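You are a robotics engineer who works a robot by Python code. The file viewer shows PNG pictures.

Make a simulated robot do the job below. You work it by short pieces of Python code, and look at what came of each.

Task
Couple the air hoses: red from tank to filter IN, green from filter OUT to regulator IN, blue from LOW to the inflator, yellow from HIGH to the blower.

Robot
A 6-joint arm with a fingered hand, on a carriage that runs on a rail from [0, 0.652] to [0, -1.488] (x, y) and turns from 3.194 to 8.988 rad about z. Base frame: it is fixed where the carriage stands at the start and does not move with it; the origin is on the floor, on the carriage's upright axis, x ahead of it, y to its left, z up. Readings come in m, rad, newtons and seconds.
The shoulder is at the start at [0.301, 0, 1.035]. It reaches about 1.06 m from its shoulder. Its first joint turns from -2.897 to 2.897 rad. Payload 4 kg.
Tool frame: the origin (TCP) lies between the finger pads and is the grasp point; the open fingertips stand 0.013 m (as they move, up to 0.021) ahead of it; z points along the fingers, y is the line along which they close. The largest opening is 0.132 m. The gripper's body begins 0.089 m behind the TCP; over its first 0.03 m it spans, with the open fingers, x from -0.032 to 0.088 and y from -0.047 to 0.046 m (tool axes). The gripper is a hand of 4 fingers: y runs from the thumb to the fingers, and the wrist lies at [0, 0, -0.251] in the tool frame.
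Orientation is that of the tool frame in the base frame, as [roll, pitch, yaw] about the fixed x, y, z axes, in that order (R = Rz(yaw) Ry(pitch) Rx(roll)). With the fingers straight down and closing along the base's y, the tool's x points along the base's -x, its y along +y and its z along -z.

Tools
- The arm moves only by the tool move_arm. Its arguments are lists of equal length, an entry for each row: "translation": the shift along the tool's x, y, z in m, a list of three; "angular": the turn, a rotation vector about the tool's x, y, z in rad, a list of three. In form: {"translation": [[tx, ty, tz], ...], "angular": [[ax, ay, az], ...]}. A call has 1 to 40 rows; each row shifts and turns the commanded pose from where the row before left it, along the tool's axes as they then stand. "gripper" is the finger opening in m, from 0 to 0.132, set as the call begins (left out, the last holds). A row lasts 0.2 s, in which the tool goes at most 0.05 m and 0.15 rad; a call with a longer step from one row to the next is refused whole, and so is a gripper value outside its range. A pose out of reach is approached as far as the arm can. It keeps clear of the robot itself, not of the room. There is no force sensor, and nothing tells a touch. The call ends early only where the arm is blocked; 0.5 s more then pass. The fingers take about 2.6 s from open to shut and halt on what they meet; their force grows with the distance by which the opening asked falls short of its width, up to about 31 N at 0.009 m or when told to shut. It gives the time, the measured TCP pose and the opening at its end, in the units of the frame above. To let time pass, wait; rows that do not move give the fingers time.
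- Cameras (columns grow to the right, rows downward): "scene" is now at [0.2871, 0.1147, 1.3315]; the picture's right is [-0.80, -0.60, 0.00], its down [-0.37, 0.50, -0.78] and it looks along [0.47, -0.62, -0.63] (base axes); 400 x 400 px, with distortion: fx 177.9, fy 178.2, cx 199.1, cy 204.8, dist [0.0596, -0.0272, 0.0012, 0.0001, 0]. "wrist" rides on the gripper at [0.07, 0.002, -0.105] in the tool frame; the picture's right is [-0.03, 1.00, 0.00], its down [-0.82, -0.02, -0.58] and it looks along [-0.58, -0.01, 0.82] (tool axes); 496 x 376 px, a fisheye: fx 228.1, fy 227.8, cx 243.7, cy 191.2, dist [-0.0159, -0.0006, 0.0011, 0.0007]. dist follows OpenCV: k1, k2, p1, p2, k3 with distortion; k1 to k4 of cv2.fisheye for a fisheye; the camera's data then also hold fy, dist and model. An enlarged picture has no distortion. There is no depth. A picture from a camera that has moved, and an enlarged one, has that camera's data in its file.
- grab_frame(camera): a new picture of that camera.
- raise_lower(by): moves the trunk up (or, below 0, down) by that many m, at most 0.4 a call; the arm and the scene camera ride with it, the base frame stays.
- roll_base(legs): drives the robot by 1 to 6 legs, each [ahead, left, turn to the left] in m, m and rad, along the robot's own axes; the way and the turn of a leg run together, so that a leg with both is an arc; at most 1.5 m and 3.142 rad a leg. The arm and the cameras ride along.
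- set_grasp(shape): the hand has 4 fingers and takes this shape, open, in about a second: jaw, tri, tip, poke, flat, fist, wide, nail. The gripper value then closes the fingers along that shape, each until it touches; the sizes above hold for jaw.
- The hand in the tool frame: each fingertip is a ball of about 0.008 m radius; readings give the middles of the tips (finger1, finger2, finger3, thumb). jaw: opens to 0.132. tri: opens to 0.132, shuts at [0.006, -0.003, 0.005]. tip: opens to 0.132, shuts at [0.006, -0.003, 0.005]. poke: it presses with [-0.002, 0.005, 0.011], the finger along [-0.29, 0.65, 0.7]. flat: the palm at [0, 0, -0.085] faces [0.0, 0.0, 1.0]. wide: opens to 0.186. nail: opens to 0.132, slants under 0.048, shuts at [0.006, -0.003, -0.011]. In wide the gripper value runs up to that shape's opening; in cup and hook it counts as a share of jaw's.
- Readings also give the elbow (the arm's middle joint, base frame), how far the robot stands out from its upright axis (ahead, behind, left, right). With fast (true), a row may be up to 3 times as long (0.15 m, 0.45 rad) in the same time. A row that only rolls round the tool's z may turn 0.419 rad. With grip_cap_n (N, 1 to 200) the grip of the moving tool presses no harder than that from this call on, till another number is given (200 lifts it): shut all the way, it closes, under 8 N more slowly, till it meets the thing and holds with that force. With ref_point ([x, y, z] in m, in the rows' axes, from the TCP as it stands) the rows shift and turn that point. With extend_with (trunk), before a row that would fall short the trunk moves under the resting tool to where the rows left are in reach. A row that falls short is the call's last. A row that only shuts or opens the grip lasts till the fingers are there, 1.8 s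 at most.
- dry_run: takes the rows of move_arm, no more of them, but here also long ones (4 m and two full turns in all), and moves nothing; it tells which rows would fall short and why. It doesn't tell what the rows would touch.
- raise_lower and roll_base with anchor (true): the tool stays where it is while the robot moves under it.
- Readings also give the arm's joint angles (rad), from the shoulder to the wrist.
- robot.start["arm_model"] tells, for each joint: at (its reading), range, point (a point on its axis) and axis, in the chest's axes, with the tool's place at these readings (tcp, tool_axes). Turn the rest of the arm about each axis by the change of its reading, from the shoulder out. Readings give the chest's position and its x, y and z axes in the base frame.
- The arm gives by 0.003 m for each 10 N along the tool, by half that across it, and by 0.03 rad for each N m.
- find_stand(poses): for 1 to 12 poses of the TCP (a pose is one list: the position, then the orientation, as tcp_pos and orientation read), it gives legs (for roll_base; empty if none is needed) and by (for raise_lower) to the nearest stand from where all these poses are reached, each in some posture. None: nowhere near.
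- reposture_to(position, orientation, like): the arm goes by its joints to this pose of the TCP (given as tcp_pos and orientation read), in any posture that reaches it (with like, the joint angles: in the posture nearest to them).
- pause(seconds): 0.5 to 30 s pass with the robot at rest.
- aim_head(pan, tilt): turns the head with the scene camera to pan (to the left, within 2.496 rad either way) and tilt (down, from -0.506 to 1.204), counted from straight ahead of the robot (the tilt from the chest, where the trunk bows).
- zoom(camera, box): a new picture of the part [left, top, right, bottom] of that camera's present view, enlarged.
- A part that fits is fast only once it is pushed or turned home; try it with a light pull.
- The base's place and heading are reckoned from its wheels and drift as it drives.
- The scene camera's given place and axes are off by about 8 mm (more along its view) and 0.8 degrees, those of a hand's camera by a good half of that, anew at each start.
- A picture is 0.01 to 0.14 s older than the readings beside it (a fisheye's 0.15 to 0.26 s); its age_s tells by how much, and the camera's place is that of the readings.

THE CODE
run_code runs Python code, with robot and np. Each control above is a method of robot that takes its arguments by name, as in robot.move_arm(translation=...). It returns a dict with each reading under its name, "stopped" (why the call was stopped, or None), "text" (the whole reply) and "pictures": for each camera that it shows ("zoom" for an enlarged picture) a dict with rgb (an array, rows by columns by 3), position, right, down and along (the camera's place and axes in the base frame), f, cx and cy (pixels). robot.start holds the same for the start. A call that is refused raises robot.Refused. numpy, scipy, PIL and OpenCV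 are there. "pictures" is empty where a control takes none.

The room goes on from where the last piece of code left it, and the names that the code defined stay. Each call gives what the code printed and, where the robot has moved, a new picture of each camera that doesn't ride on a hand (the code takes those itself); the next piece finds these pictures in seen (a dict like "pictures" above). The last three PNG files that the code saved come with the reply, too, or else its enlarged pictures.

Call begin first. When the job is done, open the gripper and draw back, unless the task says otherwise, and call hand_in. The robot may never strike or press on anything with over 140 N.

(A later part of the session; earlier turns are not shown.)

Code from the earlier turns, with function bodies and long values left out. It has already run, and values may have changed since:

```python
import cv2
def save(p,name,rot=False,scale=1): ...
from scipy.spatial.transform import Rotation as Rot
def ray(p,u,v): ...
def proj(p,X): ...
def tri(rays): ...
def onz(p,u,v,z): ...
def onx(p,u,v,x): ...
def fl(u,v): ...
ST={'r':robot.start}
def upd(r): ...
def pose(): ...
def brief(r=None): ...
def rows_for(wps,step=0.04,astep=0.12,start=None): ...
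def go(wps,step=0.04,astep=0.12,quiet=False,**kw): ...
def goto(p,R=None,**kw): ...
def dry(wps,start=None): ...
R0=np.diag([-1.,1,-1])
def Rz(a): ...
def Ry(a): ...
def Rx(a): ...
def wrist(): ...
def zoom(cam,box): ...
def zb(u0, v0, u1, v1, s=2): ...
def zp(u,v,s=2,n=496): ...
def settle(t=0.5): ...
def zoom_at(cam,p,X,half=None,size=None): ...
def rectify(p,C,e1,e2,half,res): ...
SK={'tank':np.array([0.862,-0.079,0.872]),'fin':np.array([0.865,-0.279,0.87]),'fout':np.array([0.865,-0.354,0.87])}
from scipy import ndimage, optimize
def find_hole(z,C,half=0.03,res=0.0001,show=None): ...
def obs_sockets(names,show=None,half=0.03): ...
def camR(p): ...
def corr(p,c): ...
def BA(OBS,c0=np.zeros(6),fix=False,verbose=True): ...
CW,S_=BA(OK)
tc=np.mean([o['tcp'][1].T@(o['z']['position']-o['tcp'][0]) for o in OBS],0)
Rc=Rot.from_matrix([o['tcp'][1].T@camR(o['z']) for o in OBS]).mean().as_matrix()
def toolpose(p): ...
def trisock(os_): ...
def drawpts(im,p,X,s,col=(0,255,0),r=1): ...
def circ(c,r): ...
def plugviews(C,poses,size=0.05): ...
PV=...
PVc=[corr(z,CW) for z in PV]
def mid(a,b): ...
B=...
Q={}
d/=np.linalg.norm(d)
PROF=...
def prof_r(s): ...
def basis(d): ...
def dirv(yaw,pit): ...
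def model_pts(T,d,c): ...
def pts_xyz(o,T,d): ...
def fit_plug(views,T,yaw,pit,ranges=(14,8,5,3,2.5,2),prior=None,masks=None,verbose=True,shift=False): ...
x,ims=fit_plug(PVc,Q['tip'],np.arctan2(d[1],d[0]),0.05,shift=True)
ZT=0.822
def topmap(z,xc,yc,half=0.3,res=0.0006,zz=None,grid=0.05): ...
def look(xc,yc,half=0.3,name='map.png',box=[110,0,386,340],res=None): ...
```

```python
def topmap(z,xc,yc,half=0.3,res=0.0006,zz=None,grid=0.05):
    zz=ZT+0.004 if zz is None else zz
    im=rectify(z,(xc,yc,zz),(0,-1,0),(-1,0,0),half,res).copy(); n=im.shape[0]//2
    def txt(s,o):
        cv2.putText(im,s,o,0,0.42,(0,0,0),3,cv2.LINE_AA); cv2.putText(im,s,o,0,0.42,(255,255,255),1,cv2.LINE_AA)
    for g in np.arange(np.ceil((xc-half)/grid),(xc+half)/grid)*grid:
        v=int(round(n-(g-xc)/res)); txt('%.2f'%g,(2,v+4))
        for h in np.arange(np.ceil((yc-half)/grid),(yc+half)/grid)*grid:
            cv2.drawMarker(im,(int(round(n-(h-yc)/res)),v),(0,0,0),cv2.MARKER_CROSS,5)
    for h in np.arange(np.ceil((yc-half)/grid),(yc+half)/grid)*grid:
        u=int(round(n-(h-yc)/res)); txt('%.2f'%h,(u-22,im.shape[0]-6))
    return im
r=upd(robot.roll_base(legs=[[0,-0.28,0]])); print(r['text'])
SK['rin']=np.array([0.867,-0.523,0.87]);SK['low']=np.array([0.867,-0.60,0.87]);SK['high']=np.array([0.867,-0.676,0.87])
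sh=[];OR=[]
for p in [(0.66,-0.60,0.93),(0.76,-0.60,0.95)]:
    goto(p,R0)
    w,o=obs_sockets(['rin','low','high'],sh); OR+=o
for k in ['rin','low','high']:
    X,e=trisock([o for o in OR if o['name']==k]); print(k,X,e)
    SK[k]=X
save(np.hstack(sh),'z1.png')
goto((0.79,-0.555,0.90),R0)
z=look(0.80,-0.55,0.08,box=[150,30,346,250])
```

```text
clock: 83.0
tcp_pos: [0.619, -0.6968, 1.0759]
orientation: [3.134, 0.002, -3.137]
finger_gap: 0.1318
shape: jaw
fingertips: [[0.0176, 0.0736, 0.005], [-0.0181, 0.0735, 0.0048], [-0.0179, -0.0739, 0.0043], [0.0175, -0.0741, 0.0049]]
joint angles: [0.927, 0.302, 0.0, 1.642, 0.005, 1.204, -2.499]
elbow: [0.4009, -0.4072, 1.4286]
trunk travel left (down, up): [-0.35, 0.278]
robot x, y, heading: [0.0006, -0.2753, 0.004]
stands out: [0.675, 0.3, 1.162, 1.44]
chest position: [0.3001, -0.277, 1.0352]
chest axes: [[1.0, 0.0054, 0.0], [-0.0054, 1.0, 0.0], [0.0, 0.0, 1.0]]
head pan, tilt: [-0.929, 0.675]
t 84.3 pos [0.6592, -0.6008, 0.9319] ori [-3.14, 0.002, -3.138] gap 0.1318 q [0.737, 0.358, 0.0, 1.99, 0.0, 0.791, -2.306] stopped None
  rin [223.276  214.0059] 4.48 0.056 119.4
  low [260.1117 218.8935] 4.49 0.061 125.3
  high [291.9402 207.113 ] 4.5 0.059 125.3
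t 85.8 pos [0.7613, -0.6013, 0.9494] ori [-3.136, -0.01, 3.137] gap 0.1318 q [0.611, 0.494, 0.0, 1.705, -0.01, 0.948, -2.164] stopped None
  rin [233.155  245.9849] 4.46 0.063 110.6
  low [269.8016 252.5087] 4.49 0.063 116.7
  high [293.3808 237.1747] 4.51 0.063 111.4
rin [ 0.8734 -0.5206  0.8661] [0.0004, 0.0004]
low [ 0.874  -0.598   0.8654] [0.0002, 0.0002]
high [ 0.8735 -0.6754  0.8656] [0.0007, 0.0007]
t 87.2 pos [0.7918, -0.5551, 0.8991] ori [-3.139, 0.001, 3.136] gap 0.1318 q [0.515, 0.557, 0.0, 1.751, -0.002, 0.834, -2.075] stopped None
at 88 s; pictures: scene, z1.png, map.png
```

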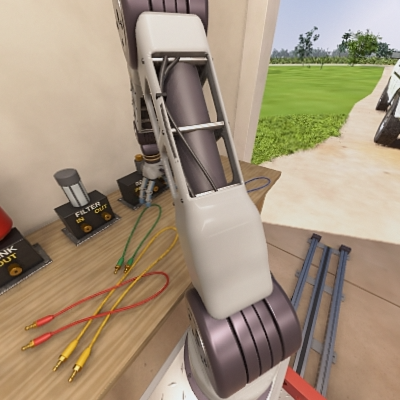

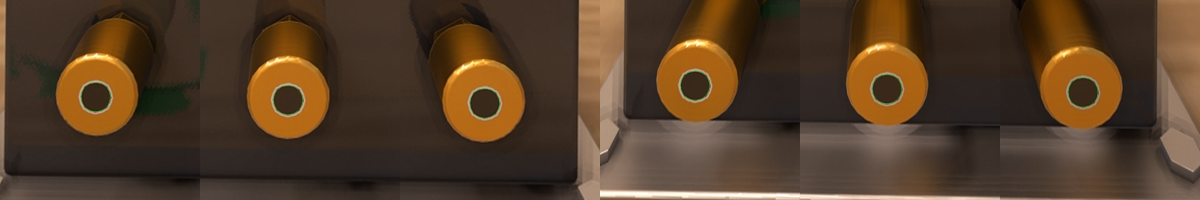

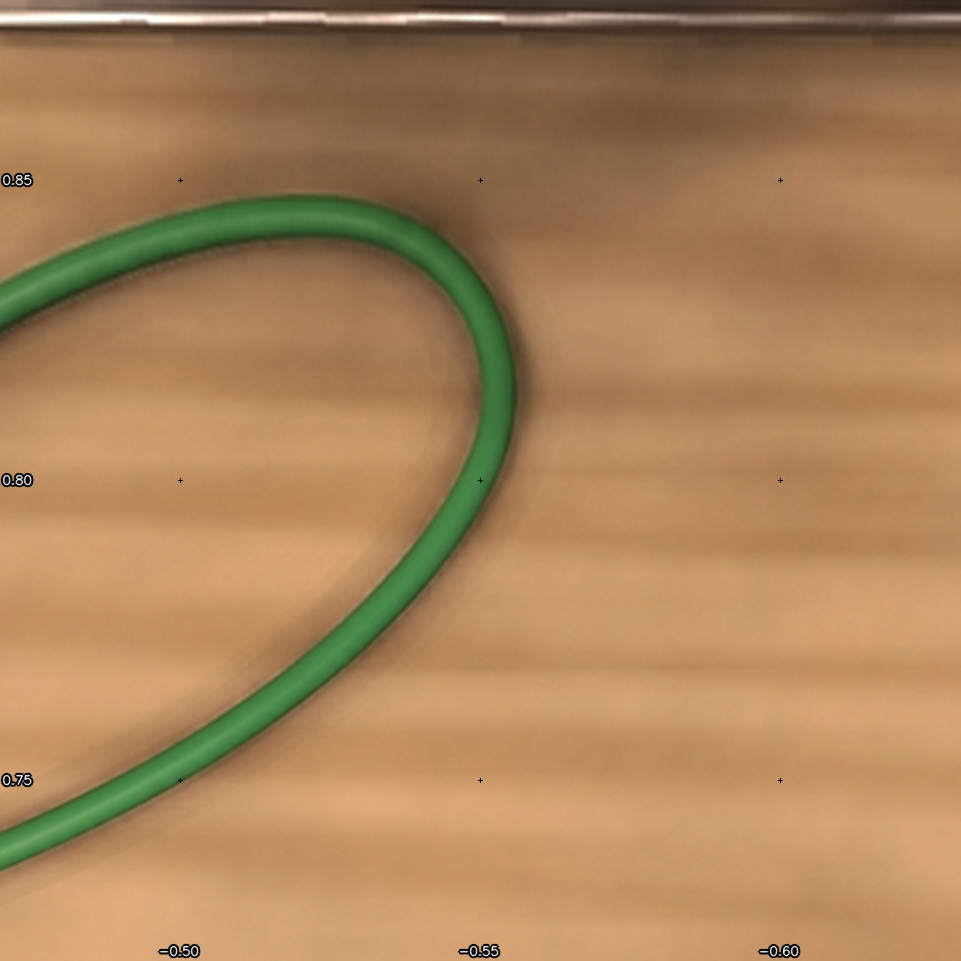

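```python
def grip(g,**kw):
    r=upd(robot.move_arm(translation=[[0,0,0]],angular=[[0,0,0]],gripper=g,**kw)); return r
def tips(): print('gap',ST['r']['finger_gap'],np.array(ST['r']['fingertips']).round(4).tolist())
grip(0.035); settle(0.8)
goto((0.812,-0.548,0.86),R0)
for z_ in [0.842,0.838,0.835,0.833]:
    goto((0.812,-0.548,z_),R0); settle(); tips(); w=wrist(); print(toolpose(w)[0],ST['r']['tcp_pos'])
z=zoom('wrist',[170,90,320,240]); save(z,'z1.png',True,2)
```

```text
t 91.6 pos [0.8122, -0.5471, 0.8599] ori [3.142, -0.001, -3.136] gap 0.0341 q [0.487, 0.641, 0.0, 1.724, 0.0, 0.777, -2.058] stopped None
t 92.4 pos [0.8098, -0.5479, 0.8424] ori [3.142, 0.001, -3.138] gap 0.0341 q [0.492, 0.665, 0.0, 1.735, 0.002, 0.74, -2.063] stopped None
gap 0.0341 [[0.0178, 0.0249, 0.0048], [-0.0186, 0.025, 0.005], [-0.0175, -0.0258, 0.0052], [0.0175, -0.0264, 0.0054]]
[ 0.8093 -0.5484  0.8425] [0.8098, -0.5479, 0.8425]
t 93.4 pos [0.8125, -0.5476, 0.838] ori [3.135, -0.002, 3.137] gap 0.0341 q [0.49, 0.679, 0.0, 1.724, 0.007, 0.747, -2.056] stopped None
gap 0.0341 [[0.0178, 0.0249, 0.0048], [-0.0186, 0.025, 0.005], [-0.0175, -0.0258, 0.0052], [0.0175, -0.0264, 0.0054]]
[ 0.8129 -0.5472  0.8382] [0.8126, -0.5475, 0.838]
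t 94.4 pos [0.8126, -0.5483, 0.8355] ori [3.141, 0.0, -3.137] gap 0.0341 q [0.49, 0.679, 0.0, 1.733, 0.002, 0.728, -2.061] stopped None
gap 0.0341 [[0.0178, 0.0249, 0.0048], [-0.0186, 0.025, 0.005], [-0.0175, -0.0258, 0.0052], [0.0175, -0.0264, 0.0054]]
[ 0.8122 -0.548   0.8353] [0.8126, -0.5482, 0.8357]
t 95.5 pos [0.8113, -0.5462, 0.8339] ori [3.141, 0.004, 3.136] gap 0.0343 q [0.49, 0.679, 0.0, 1.737, 0.003, 0.724, -2.054] stopped None
gap 0.0351 [[0.0185, 0.0267, 0.0052], [-0.0186, 0.025, 0.005], [-0.0175, -0.0258, 0.0052], [0.0175, -0.0264, 0.0054]]
[ 0.8111 -0.5467  0.8346] [0.8113, -0.5462, 0.8337]
at 96 s; pictures: scene, z1.png
```

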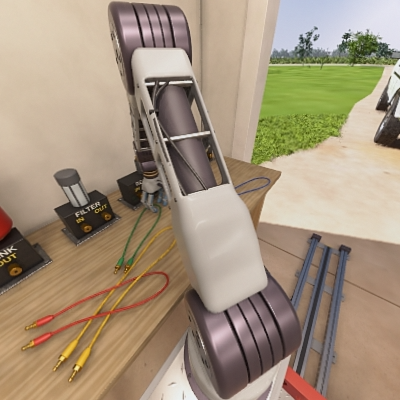

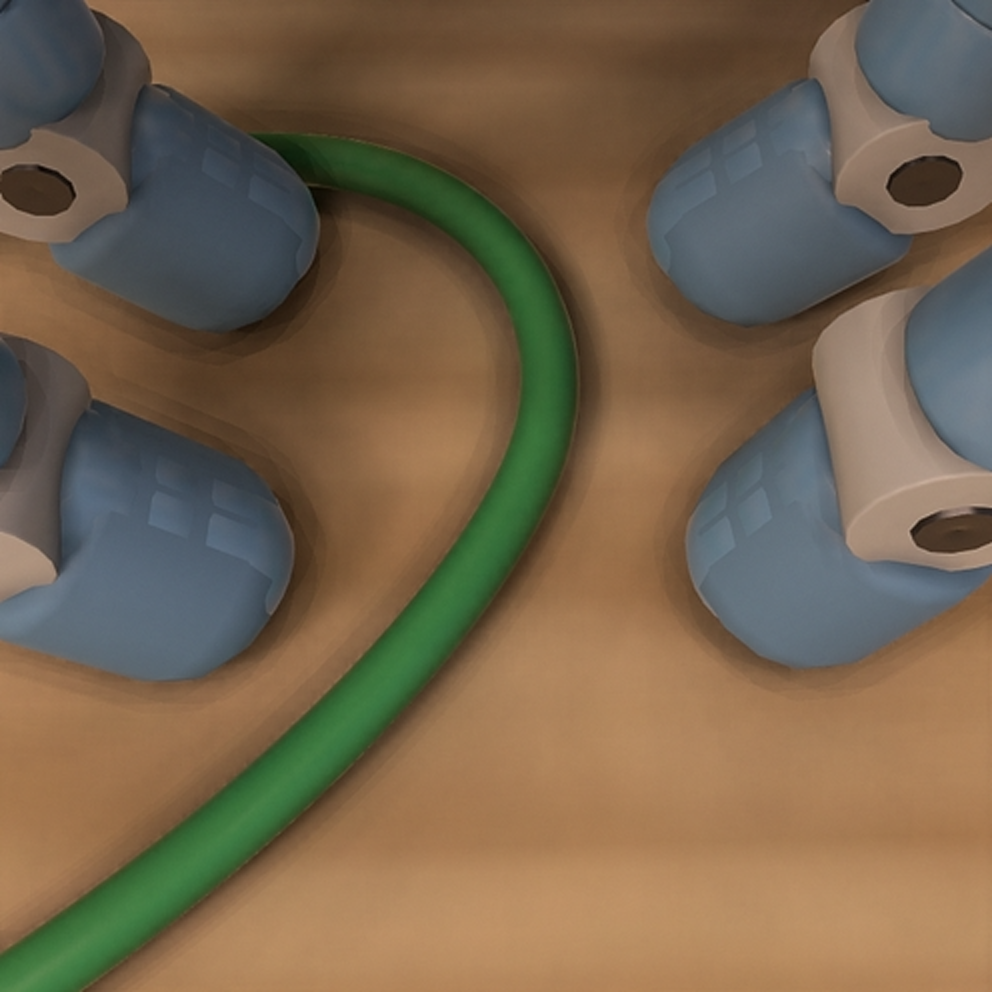

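```python
def rel(dp,n=None,step=0.02,quiet=False,**kw):
    p,R=pose(); dp=np.array(dp,float)
    n=n or int(max(1,np.ceil(np.linalg.norm(dp)/step)))
    r=upd(robot.move_arm(translation=[(R.T@dp/n).tolist()]*n,angular=[[0,0,0]]*n,**kw))
    if r['stopped']: print('STOPPED',r['text'])
    if not quiet: brief(r)
    return r
grip(0.0,grip_cap_n=10); settle(1.0); brief(); tips()
za=zoom('wrist',[170,90,320,240])
rel((0,0,0.024),step=0.008); settle(); tips()
zb_=zoom('wrist',[170,90,320,240])
save(np.hstack([za['rgb'][::-1,::-1],zb_['rgb'][::-1,::-1]]),'z1.png')
```

```text
t 97.7 pos [0.8123, -0.5477, 0.836] ori [-3.141, 0.001, 3.137] gap 0.0003 q [0.489, 0.677, 0.0, 1.735, -0.002, 0.73, -2.049] stopped None
gap 0.0003 [[0.0179, 0.0124, 0.0074], [-0.0178, 0.0098, 0.0062], [-0.0186, -0.0091, 0.0059], [0.0184, -0.0059, 0.0078]]
t 98.8 pos [0.81, -0.5478, 0.8571] ori [-3.141, 0.003, 3.137] gap 0.0003 q [0.492, 0.642, 0.0, 1.731, 0.002, 0.768, -2.054] stopped None
gap 0.0003 [[0.0179, 0.0124, 0.0074], [-0.0176, 0.0079, 0.007], [-0.0177, -0.0046, 0.0062], [0.0191, -0.0014, 0.0055]]
at 99 s; pictures: scene, z1.png
```

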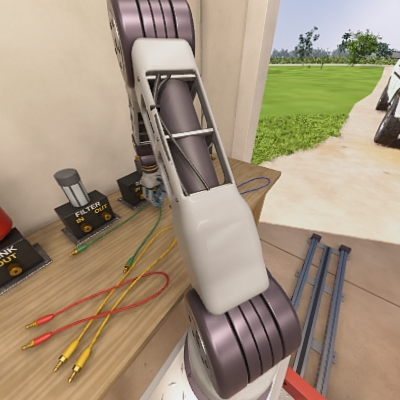

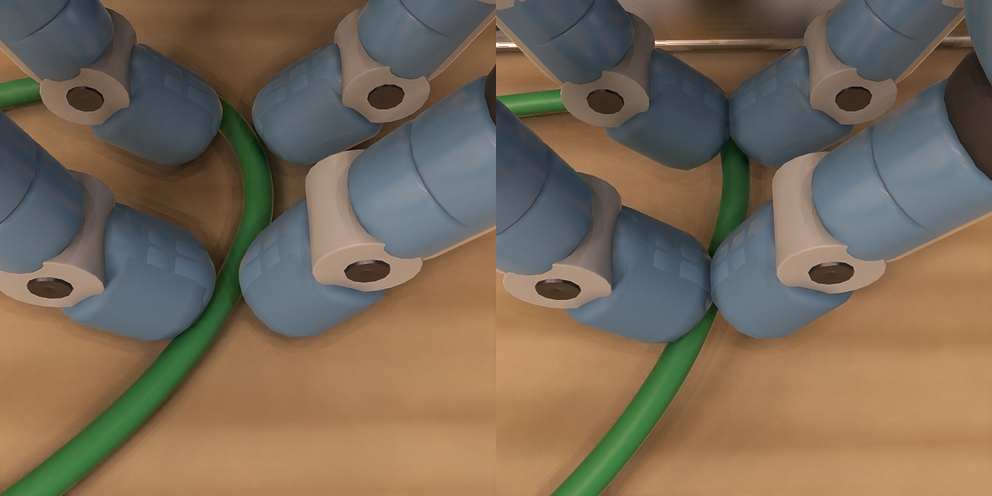

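```python
goto((0.79,-0.53,0.92),R0,gripper=0.132,grip_cap_n=200)
goto((0.62,-0.42,1.08),R0)
z=look(0.66,-0.42,0.3)
```

```text
t 100.3 pos [0.7892, -0.5284, 0.9184] ori [-3.136, -0.003, -3.138] gap 0.124 q [0.475, 0.504, 0.0, 1.784, -0.009, 0.853, -2.037] stopped None
t 102.8 pos [0.6223, -0.4219, 1.0795] ori [3.14, -0.006, -3.14] gap 0.132 q [0.424, -0.101, 0.0, 2.126, 0.0, 1.122, -1.991] stopped None
at 103 s; pictures: scene, map.png
```

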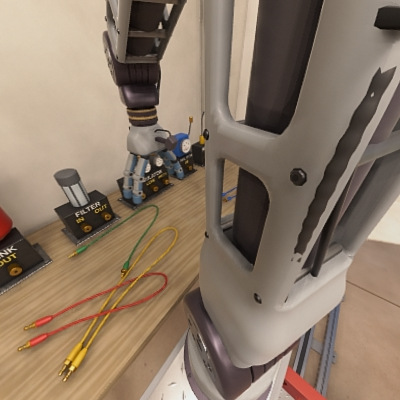

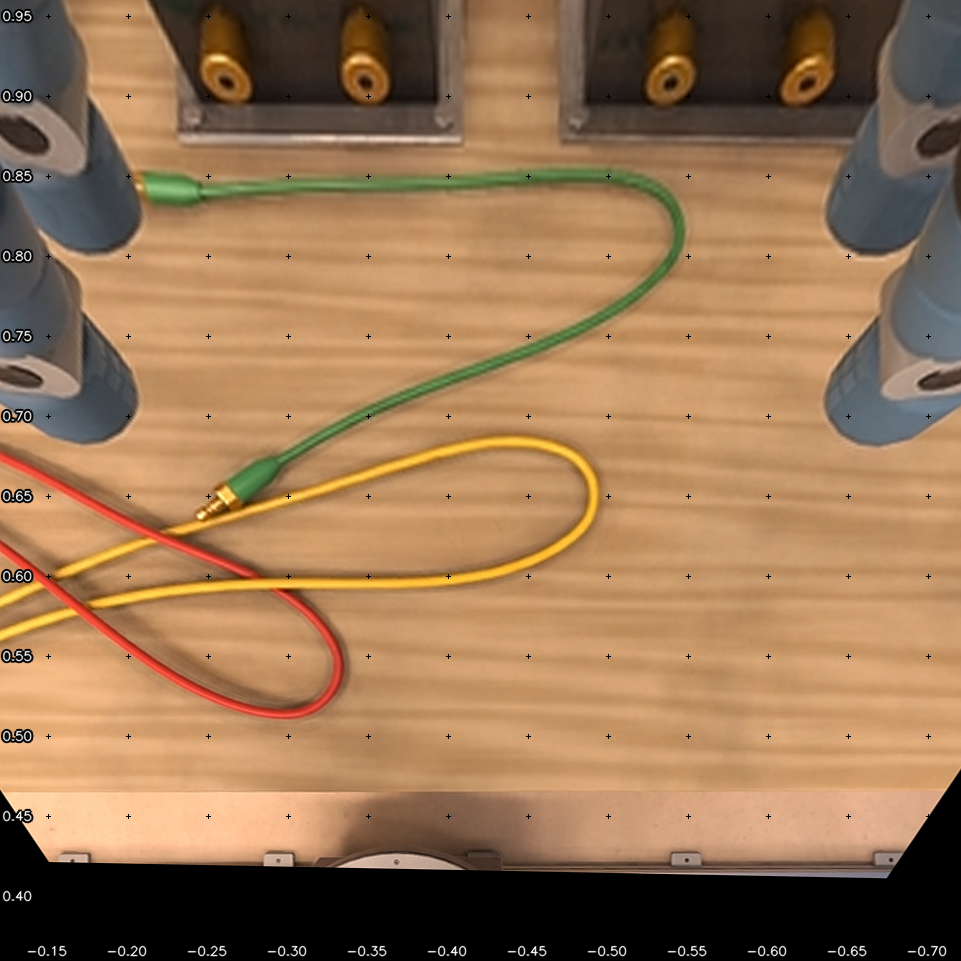

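```python
goto((0.80,-0.535,0.90),R0,gripper=0.035)
goto((0.814,-0.538,0.85),R0)
goto((0.814,-0.538,0.8355),R0)
grip(0.009); settle(0.6); tips()
za=zoom('wrist',[170,90,320,240])
rel((-0.04,-0.08,0),step=0.015); settle(); tips()
zb_=zoom('wrist',[170,90,320,240])
save(np.hstack([za['rgb'][::-1,::-1],zb_['rgb'][::-1,::-1]]),'z1.png')
```

```text
t 105.2 pos [0.7997, -0.5339, 0.9017] ori [3.138, 0.003, -3.14] gap 0.0456 q [0.482, 0.55, 0.0, 1.758, 0.005, 0.834, -2.053] stopped None
t 106.3 pos [0.8156, -0.5385, 0.8506] ori [3.139, 0.003, 3.136] gap 0.0358 q [0.475, 0.653, 0.0, 1.733, 0.005, 0.752, -2.037] stopped None
t 106.9 pos [0.8142, -0.538, 0.8349] ori [-3.139, -0.002, -3.138] gap 0.0358 q [0.471, 0.674, 0.0, 1.742, -0.005, 0.728, -2.033] stopped None
gap 0.01 [[0.017, 0.012, 0.0048], [-0.0178, 0.0122, 0.0047], [-0.0179, -0.0134, 0.0062], [0.0195, -0.0132, 0.0049]]
t 110.7 pos [0.7738, -0.6172, 0.8357] ori [-3.14, -0.002, -3.14] gap 0.0103 q [0.625, 0.686, 0.0, 1.717, -0.003, 0.74, -2.187] stopped None
gap 0.0102 [[0.0184, 0.012, 0.0049], [-0.0178, 0.0122, 0.0047], [-0.0179, -0.0134, 0.0062], [0.0195, -0.0132, 0.0049]]
at 111 s; pictures: scene, z1.png
```

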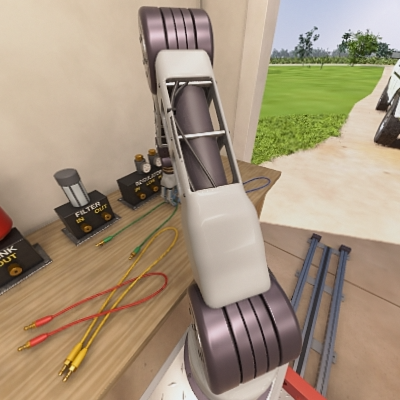

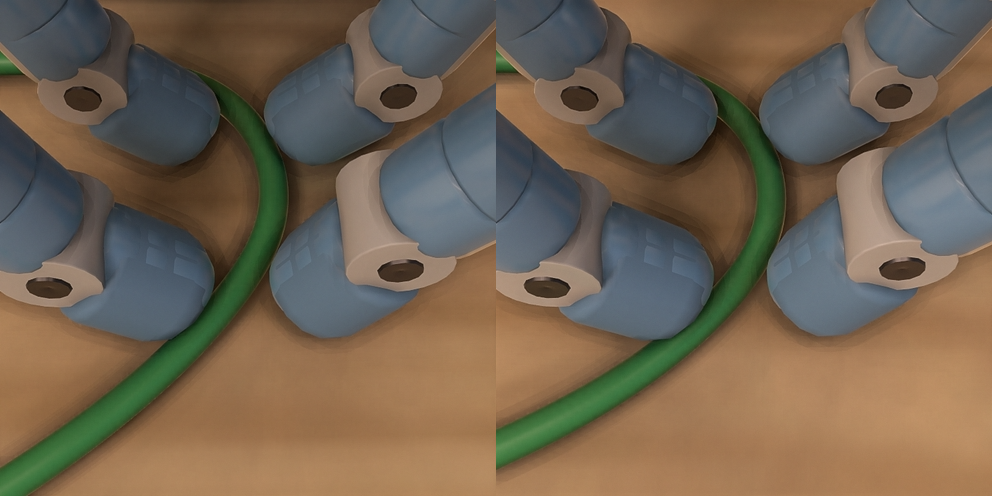

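```python
goto((0.755,-0.70,0.8355),R0,step=0.02)
goto((0.755,-0.80,0.8355),R0,step=0.02)
grip(0.03)
rel((0,0,0.06))
goto((0.62,-0.56,1.10),R0,gripper=0.132)
z=look(0.68,-0.56,0.3)
```

```text
t 112.7 pos [0.754, -0.6996, 0.8341] ori [3.135, 0.004, 3.14] gap 0.0103 q [0.756, 0.757, 0.0, 1.573, 0.01, 0.815, -2.327] stopped None
t 114.3 pos [0.755, -0.801, 0.8378] ori [-3.139, 0.001, 3.14] gap 0.0103 q [0.859, 0.902, 0.0, 1.264, -0.003, 0.97, -2.423] stopped None
t 116.3 pos [0.7548, -0.8005, 0.898] ori [-3.137, 0.002, 3.14] gap 0.0304 q [0.857, 0.833, 0.0, 1.227, -0.003, 1.077, -2.421] stopped None
t 118.4 pos [0.619, -0.5593, 1.0977] ori [-3.135, -0.002, 3.141] gap 0.1316 q [0.726, 0.049, 0.0, 1.916, -0.005, 1.171, -2.288] stopped None
at 119 s; pictures: scene, map.png
```

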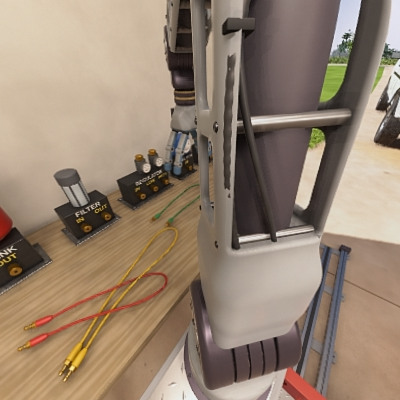

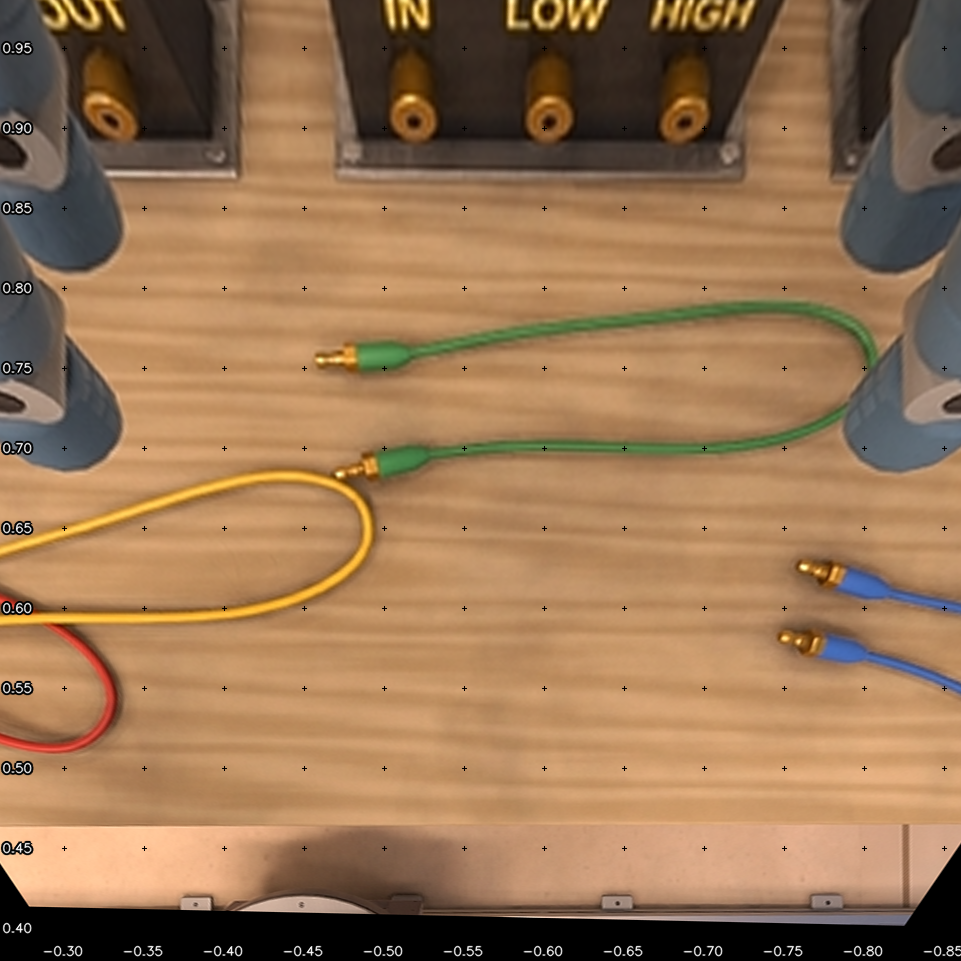

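```python
def Rp(yaw,roll=0,pit=0): return Rz(yaw)@Ry(-pit)@Rx(roll)@R0
def grasp_pose(x,sf=0.030,h=0.0):
    d=dirv(x[3],0); P=np.array(x[:3])-(sf+0.018)*d; P[2]=0.8355+h
    return P,Rp(x[3])
def see_plug(x0,size=0.045,ranges=(20,14,8,5,3,2.5,2),name='z1.png',zprior=True):
    settle(); w=wrist()
    C=np.array(x0[:3])-0.03*dirv(x0[3],x0[4])
    z=zoom_at('wrist',corr(w,CW),C,size=size); zc=corr(z,CW)
    pr=(lambda x:np.array([(x[2]-0.037*np.sin(x[4])-0.830)/0.001,(x[4]-0.03)/0.03])) if zprior else None
    x,ims=fit_plug([zc],x0[:3],x0[3],x0[4],ranges=ranges,prior=pr)
    save(ims[0],name,True); return x,z,w
xa0=np.array([0.708,-0.033,0.831,np.radians(69),0.04])
xa,ims=fit_plug([PVc[0]],xa0[:3],xa0[3],xa0[4],ranges=(25,14,8,5,3,2))
P,R=grasp_pose(xa,h=0.05)
go([((0.66,-0.2,1.02),Rp(0.6)),(P,R)],gripper=0.028)
xa,z,w=see_plug(xa)
save(w,'w.png',True,2)
```

```text
tip [ 0.7178 -0.0402  0.8167] yaw,pit deg [ 55.52 -17.88] sd mm [0.19 0.08 0.29] [0.18 0.29] n [100] mad px 0.27 shift [-0. -0.]
t 122.4 pos [0.6915, -0.079, 0.8886] ori [-3.141, 0.003, -2.176] gap 0.028 q [-0.466, 0.351, 0.0, 2.159, 0.0, 0.628, -2.065] stopped None
tip [ 0.7147 -0.0357  0.8264] yaw,pit deg [63.6  -9.59] sd mm [0.11 0.18 0.26] [0.08 0.24] n [95] mad px 0.54 shift [0. 0.]
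at 123 s; pictures: scene, z1.png, w.png
```

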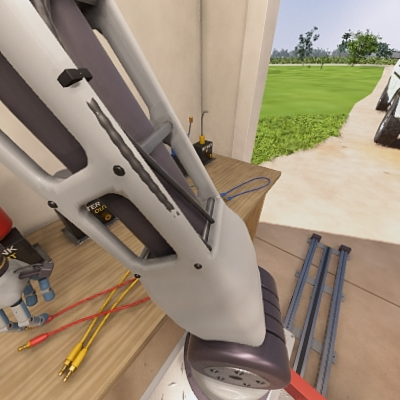

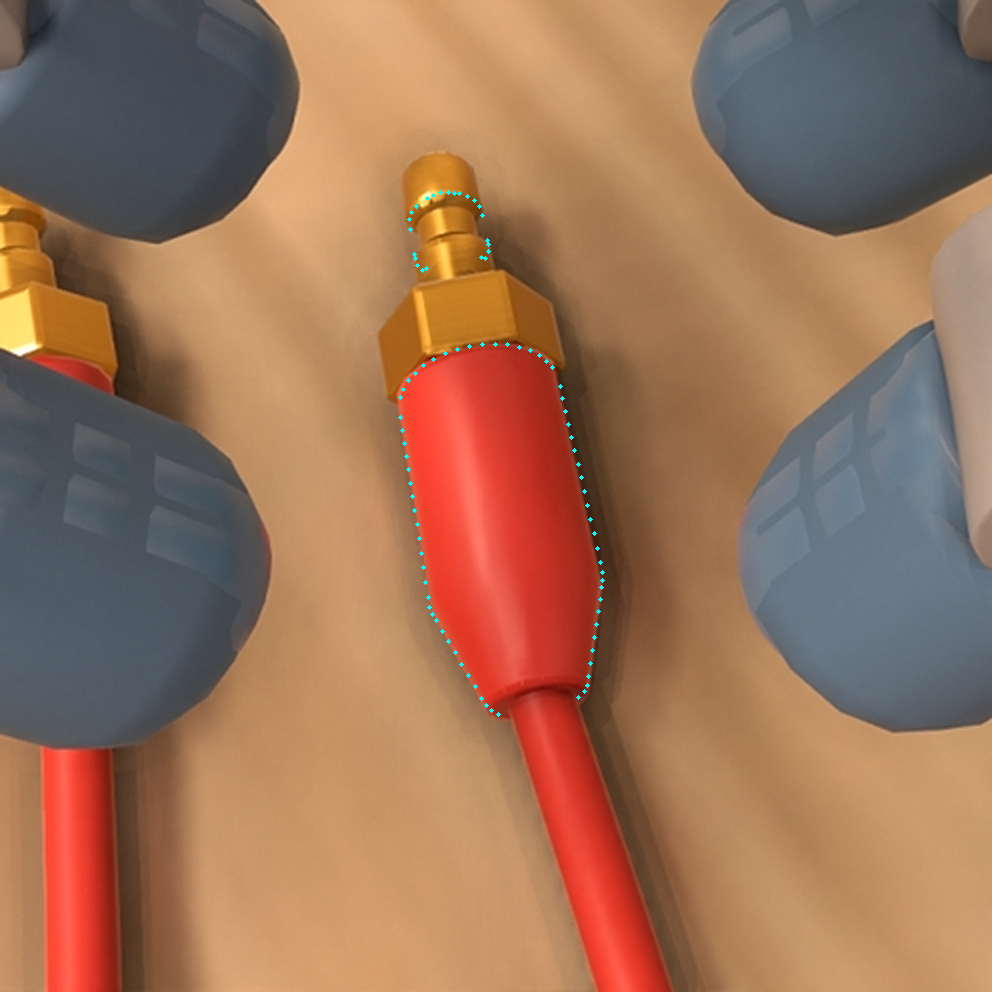

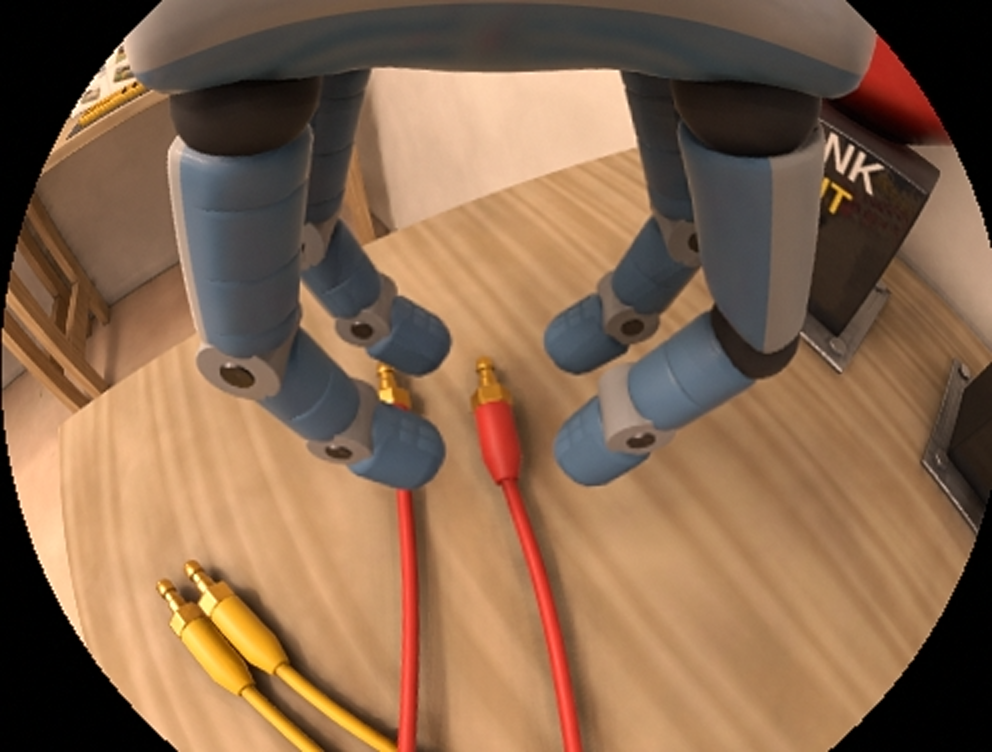

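```python
def edge_imgs(z,sig):
    lab=cv2.cvtColor(z['rgb'],cv2.COLOR_RGB2LAB).astype(np.float32)*np.array([1,1.6,1.6],np.float32)
    gx=ndimage.gaussian_filter(lab,(1,1,0),order=(0,1,0)); gy=ndimage.gaussian_filter(lab,(1,1,0),order=(1,0,0))
    mag=np.sqrt((gx**2+gy**2).sum(-1))+1e-6; w=np.minimum(mag,8)**2/mag**2
    J=[(gx*gx).sum(-1)*w,(gx*gy).sum(-1)*w,(gy*gy).sum(-1)*w]
    return [ndimage.gaussian_filter(a,sig) for a in J]
def coarse(z,x0,dyaws=np.radians(np.arange(-20,21,2.)),dpits=(0,),rng=60,scales=(0,)):
    J=edge_imgs(z,1.5); best=None; H,W=J[0].shape
    sh=np.arange(-rng,rng+1,2)
    for dy in dyaws:
      for dp in dpits:
        d0=dirv(x0[3],x0[4]); C=np.array(x0[:3])-0.037*d0
        d=dirv(x0[3]+dy,x0[4]+dp); T=C+0.037*d
        o=model_pts(T,d,z['position']); X,tg=pts_xyz(o,T,d); uv=proj(z,X); t2=proj(z,X+tg*1e-4)-uv; t2/=np.linalg.norm(t2,axis=1)[:,None]
        nx,ny=-t2[:,1],t2[:,0]
        U=np.clip(np.round(uv[:,0]).astype(int)[:,None,None]+sh[None,None,:],0,W-1); V=np.clip(np.round(uv[:,1]).astype(int)[:,None,None]+sh[None,:,None],0,H-1)
        a=(nx*nx)[:,None,None];b=(2*nx*ny)[:,None,None];c=(ny*ny)[:,None,None]
        S=np.sqrt(np.maximum(0,(a-0.5*c)*J[0][V,U]+1.5*b*J[1][V,U]+(c-0.5*a)*J[2][V,U])).mean(0)
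        j=np.unravel_index(S.argmax(),S.shape)
        if best is None or S[j]>best[0]:
            c_uv=proj(z,C)+[sh[j[1]],sh[j[0]]]; C2=onz(z,*c_uv,C[2])
            best=(S[j],np.array([*(C2+0.037*d),x0[3]+dy,x0[4]+dp]))
    return best[1],best[0]
def fit_table(zc,x0,rng=60,dy=20):
    x0=np.array(x0,float); x0[4]=0.04; x0[2]=0.830+0.037*0.04
    x,sc=coarse(zc,x0,rng=rng,dyaws=np.radians(np.arange(-dy,dy+1,2.))); print('coarse',x,sc)
    x,ims=fit_plug([zc],x[:3],x[3],x[4],ranges=(5,4,3,2.5,2))
    return x,ims
def see_plug(x0,size=0.045,name='z1.png',rng=60,dy=20):
    settle(); w=wrist()
    C=np.array(x0[:3])-0.03*dirv(x0[3],0); C[2]=0.83
    z=zoom_at('wrist',corr(w,CW),C,size=size); zc=corr(z,CW)
    x,ims=fit_table(zc,x0,rng,dy)
    save(ims[0],name,True); return x,z,w
xa,ims=fit_table(corr(z,CW),xa); save(ims[0],'z1.png',True)
def intool(p):
    "picture with its camera pose given in the tool frame"
    q=dict(p); q['position']=tc.copy(); q['right'],q['down'],q['along']=Rc.T; return corr(q,CW)
def wp(u,v): return (495.5-(u+.5)/2,375.5-(v+.5)/2)
wt=intool(w)
for uv,xx in [((340,450),0.027),((237,375),0.028),((640,440),0.028),((362,330),-0.009),((632,327),-0.009)]: print(onx(wt,*wp(*uv),xx))
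tips(); print(wp(*(0,0)), [ (np.array([495.5,375.5])-proj(wt,np.array(t)))*2-.5 for t in ST['r']['fingertips']])
```

```text
coarse [ 0.7147 -0.0334  0.8315  1.1449  0.04  ] 6.400186147346487
tip [ 0.7153 -0.0334  0.831 ] yaw,pit deg [64.59  2.14] sd mm [0.06 0.1  0.15] [0.04 0.19] n [102] mad px 0.25 shift [ 0. -0.]
[ 0.027   0.0365 -0.0119]
[ 0.028   0.0471 -0.045 ]
[ 0.028  -0.0322 -0.0175]
[-0.009   0.0364 -0.0125]
[-0.009  -0.0384 -0.0124]
gap 0.028 [[0.0181, 0.022, 0.0053], [-0.0184, 0.0217, 0.0056], [-0.0173, -0.0218, 0.0043], [0.0191, -0.0219, 0.0054]]
(495.25, 375.25) [array([414.0271, 448.0473]), array([424.9871, 342.687 ]), array([563.9947, 341.0587]), array([576.1822, 449.344 ])]
at 123 s; pictures: z1.png
```

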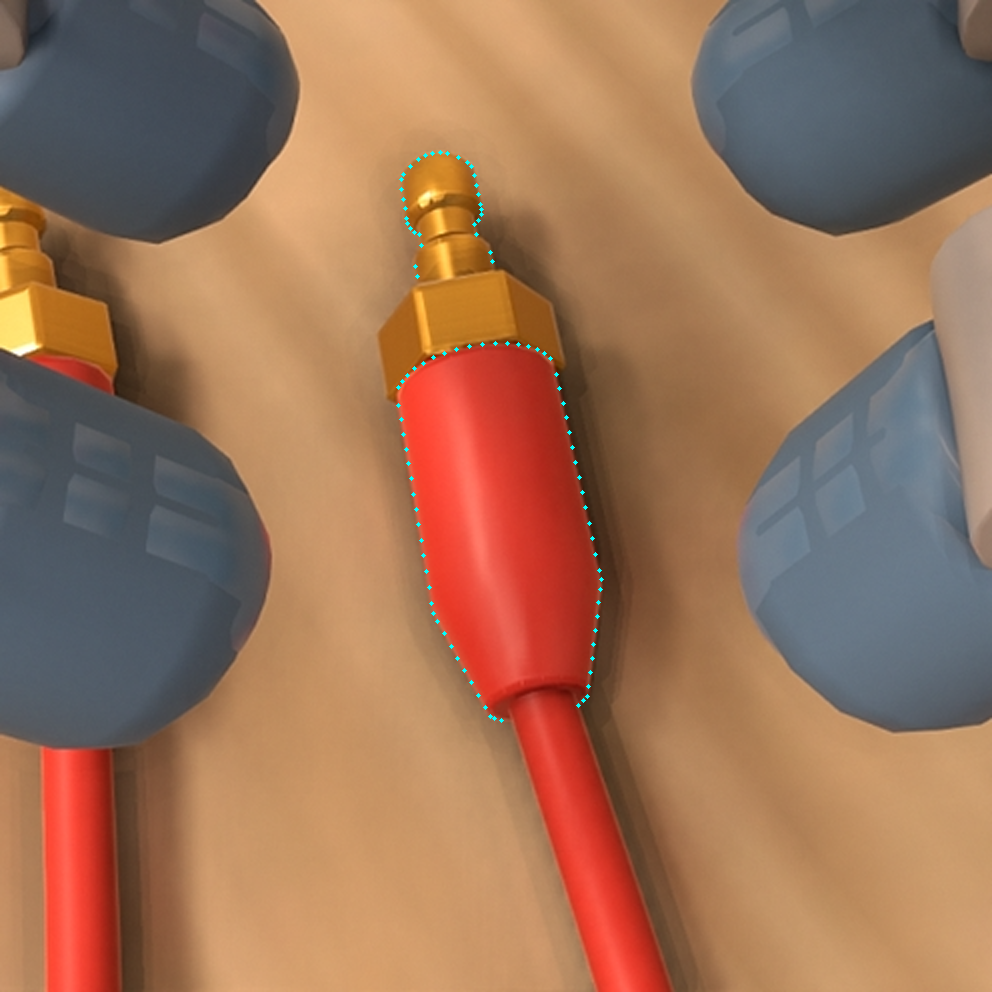

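```python
def inhand(p):
    "picture with its camera pose in the hand frame (x to the plug's tip, y left, z up)"
    q=dict(p); q['position']=R0@tc; q['right'],q['down'],q['along']=(R0@Rc).T; return corr(q,CW)
def hmove(dp=(0,0,0),rv=(0,0,0),n=None,step=0.02,quiet=True,**kw):
    "relative move, given in the hand frame"
    T,A=rows_for([(np.array(dp,float),Rot.from_rotvec(rv).as_matrix()@R0)],step=step if n is None else max(np.linalg.norm(dp),1e-6)/n,start=(np.zeros(3),R0))
    r=upd(robot.move_arm(translation=T,angular=A,**kw))
    if r['stopped']: print('STOPPED',r['text'])
    if not quiet: brief(r)
    return r
def hand_zoom(C,size=0.04):
    w=wrist(); z=zoom_at('wrist',inhand(w),C,size=size); return z,w
def align_table(h,sf=0.030,name='z1.png'):
    "hand is about h over its grasp height: measure the plug in the hand frame"
    settle()
    x0=np.array([sf+0.018,0,-0.005-h+0.001,0,0.04])
    z,w=hand_zoom(x0[:3]-[0.03,0,0]); zh=inhand(z)
    x,sc=coarse(zh,x0,rng=50,dyaws=np.radians(np.arange(-10,11,2.)))
    x,ims=fit_plug([zh],x[:3],x[3],x[4],ranges=(5,4,3,2.5,2))
    save(ims[0],name,True)
    P=x[:3]-(sf+0.018)*dirv(x[3],0)
    return x,P
P,R=grasp_pose(xa,h=0.025)
goto(P,R,gripper=0.024)
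x,P=align_table(0.025); print(P, ST['r']['tcp_pos']); tips()
```

```text
t 123.8 pos [0.6948, -0.0762, 0.86] ori [3.137, -0.001, -2.012] gap 0.0237 q [-0.468, 0.417, 0.0, 2.159, 0.002, 0.571, -2.231] stopped None
tip [ 0.0475 -0.001  -0.0287] yaw,pit deg [-0.21  2.23] sd mm [0.1  0.03 0.12] [0.04 0.15] n [101] mad px 0.25 shift [-0. -0.]
[-0.0005 -0.0009 -0.0287] [0.6948, -0.0762, 0.8601]
gap 0.0238 [[0.018, 0.0202, 0.0043], [-0.0183, 0.0203, 0.0046], [-0.0174, -0.0199, 0.0047], [0.018, -0.02, 0.0051]]
at 124 s; pictures: scene, z1.png
```

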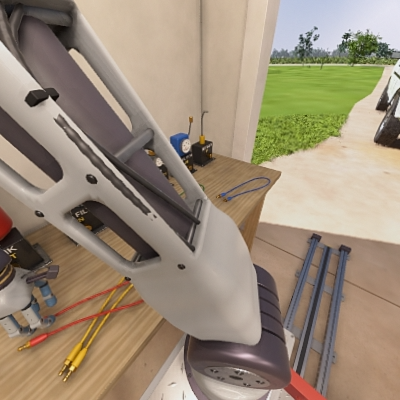

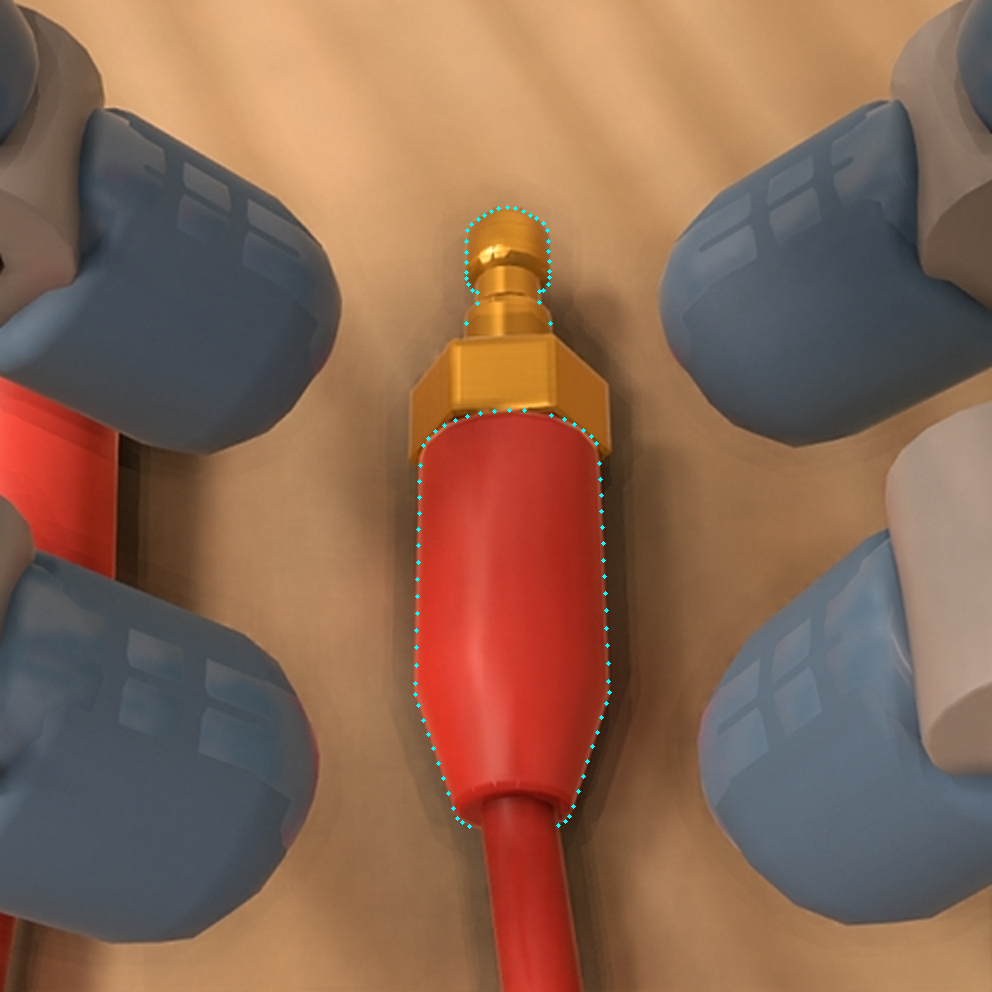

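```python
XH=np.array([0.048,0,-0.004,0,0.04])
def held(x0=None,name='z1.png',search=True,verbose=True):
    global XH
    x0=XH if x0 is None else np.array(x0,float)
    z,w=hand_zoom((0.02,0,-0.005),size=0.04); zh=inhand(z)
    rgb=z['rgb'].astype(int)
    hsv=cv2.cvtColor(z['rgb'],cv2.COLOR_RGB2HSV)
    fm=(hsv[...,0]>90)&(hsv[...,0]<125)&(hsv[...,1]<135)&(hsv[...,1]>25)
    fm=ndimage.binary_dilation(ndimage.binary_opening(fm,iterations=3),iterations=5)
    x=x0
    if search: x,sc=coarse(zh,x0,rng=30,dyaws=np.radians(np.arange(-10,11,2.)),dpits=np.radians([-9,-6,-3,0,3,6,9]))
    x,ims=fit_plug([zh],x[:3],x[3],x[4],ranges=(5,4,3,2.5,2),masks=[fm],verbose=verbose)
    if name: save(ims[0],name,True)
    XH=x; return x
hmove((P[0],P[1],-0.025),(0,0,x[3]),step=0.008,quiet=False); settle(); tips()
held(name='z1.png')
grip(0.0); settle(0.8); brief(); tips()
held(name='z2.png')
```

```text
t 125.6 pos [0.6943, -0.0781, 0.8353] ori [3.137, -0.001, -2.012] gap 0.0238 q [-0.466, 0.466, 0.0, 2.171, 0.002, 0.508, -2.232] stopped None
gap 0.0238 [[0.018, 0.0202, 0.0043], [-0.0183, 0.0203, 0.0046], [-0.0174, -0.0199, 0.0047], [0.018, -0.02, 0.0051]]
tip [ 0.0487 -0.0011 -0.0035] yaw,pit deg [-0.39  2.24] sd mm [0.11 0.03 0.11] [0.04 0.18] n [98] mad px 0.26 shift [-0. -0.]
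t 128.5 pos [0.6943, -0.0785, 0.8374] ori [3.137, -0.001, -2.012] gap 0.0009 q [-0.466, 0.464, 0.0, 2.171, 0.002, 0.51, -2.231] stopped None
gap 0.0009 [[0.0177, 0.0076, 0.0054], [-0.0185, 0.0136, 0.004], [-0.0188, -0.0113, 0.0046], [0.0174, -0.0078, 0.0058]]
tip [ 0.0482 -0.0011 -0.0009] yaw,pit deg [-2.48  6.16] sd mm [0.11 0.03 0.11] [0.04 0.18] n [79] mad px 0.25 shift [-0. -0.]
at 129 s; pictures: scene, z1.png, z2.png
```

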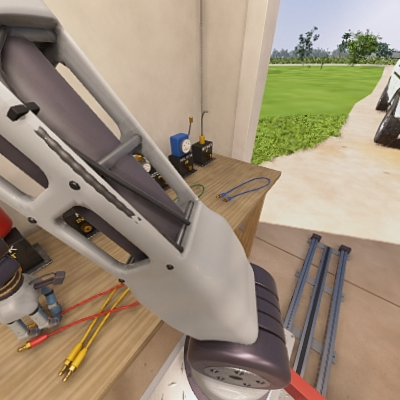

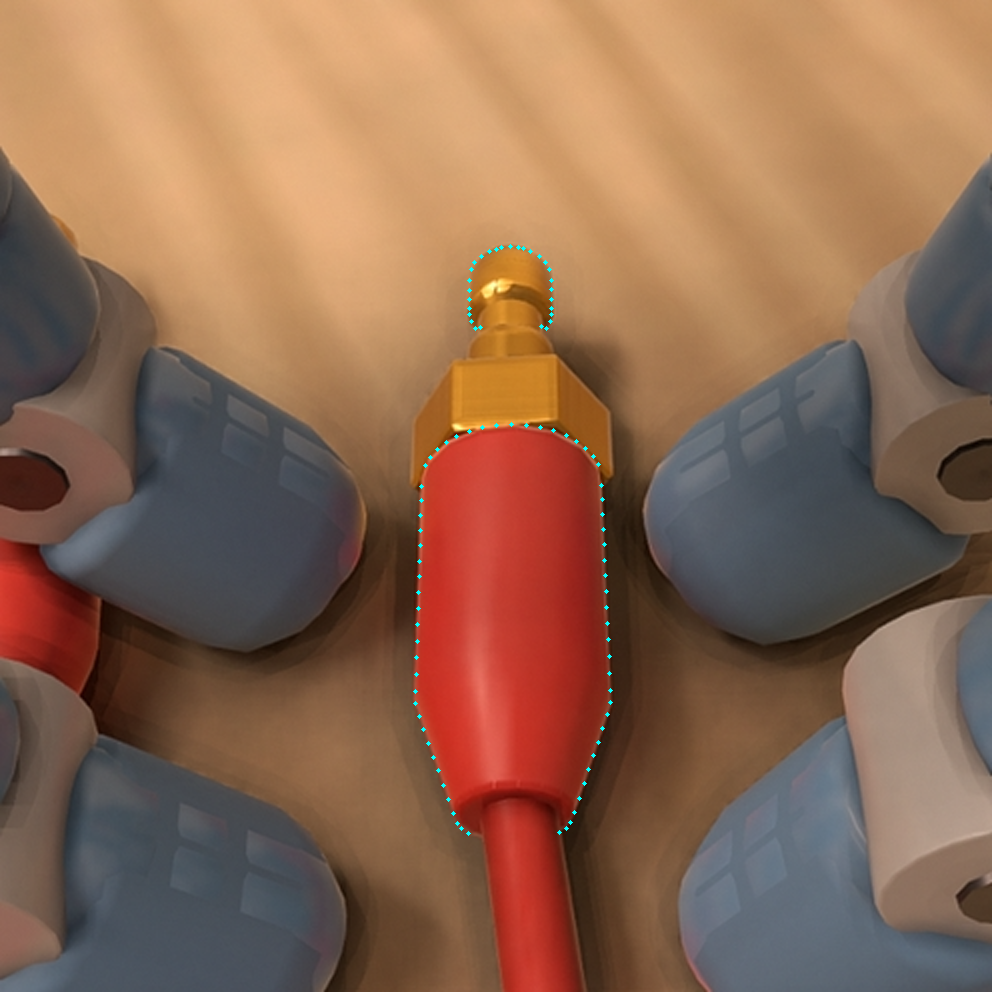

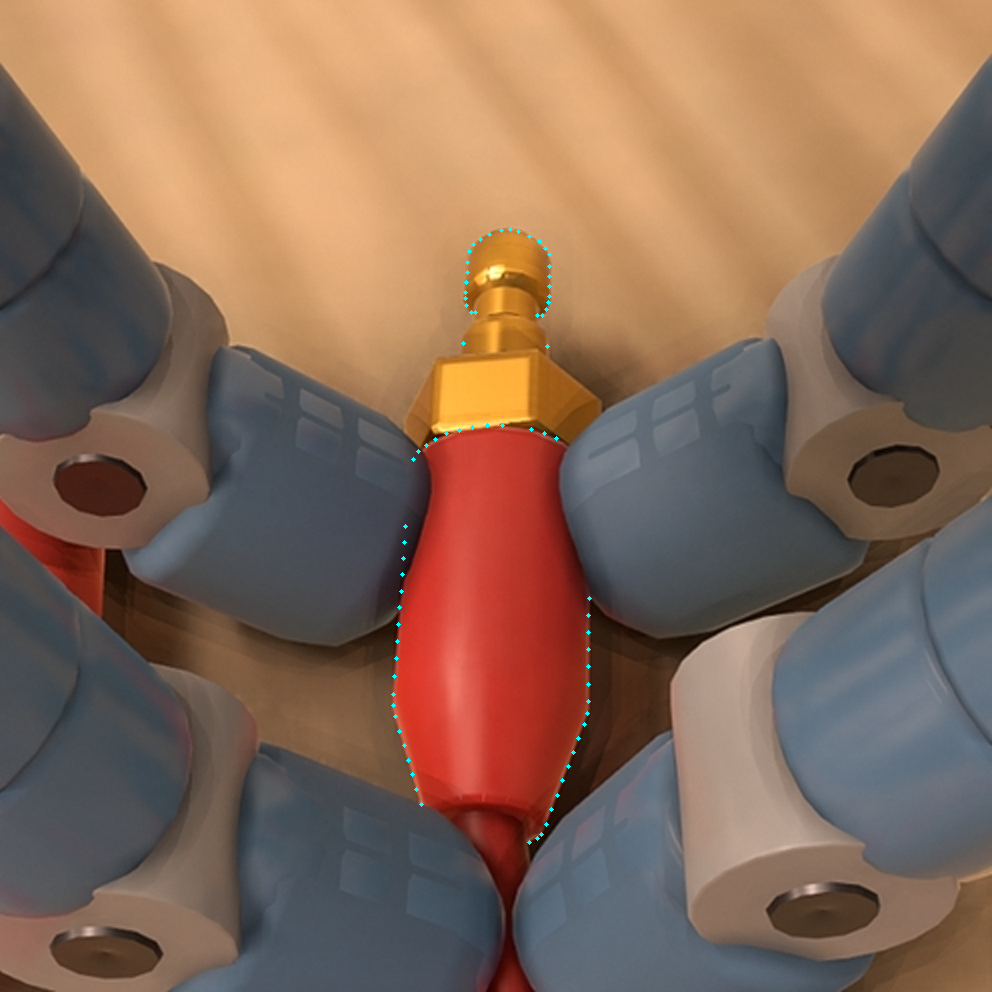

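```python
hmove((0,0,0.016),step=0.008); settle(); tips(); held(name='z1.png')
hmove((0,0,0.025),step=0.01,quiet=False); settle(); tips(); held(name='z2.png')
r=upd(robot.aim_head(pan=0.25,tilt=0.85))
```

```text
gap 0.0006 [[0.0177, 0.0076, 0.0054], [-0.0185, 0.0136, 0.004], [-0.0177, -0.01, 0.004], [0.0174, -0.0078, 0.0058]]
tip [ 0.0485 -0.0005 -0.005 ] yaw,pit deg [-1.84  2.71] sd mm [0.14 0.03 0.13] [0.05 0.2 ] n [72] mad px 0.27 shift [-0. -0.]
t 135.7 pos [0.6957, -0.077, 0.8764] ori [3.138, -0.001, -2.012] gap 0.0 q [-0.464, 0.382, 0.0, 2.149, 0.002, 0.613, -2.232] stopped None
gap 0.0 [[0.018, 0.0092, 0.0066], [-0.0178, 0.0127, 0.0049], [-0.0178, -0.0123, 0.005], [0.0173, -0.009, 0.0074]]
tip [ 0.049  -0.0018 -0.0102] yaw,pit deg [-2.67 -1.01] sd mm [0.13 0.04 0.13] [0.05 0.19] n [77] mad px 0.27 shift [ 0. -0.]
at 139 s; pictures: scene, z1.png, z2.png
```

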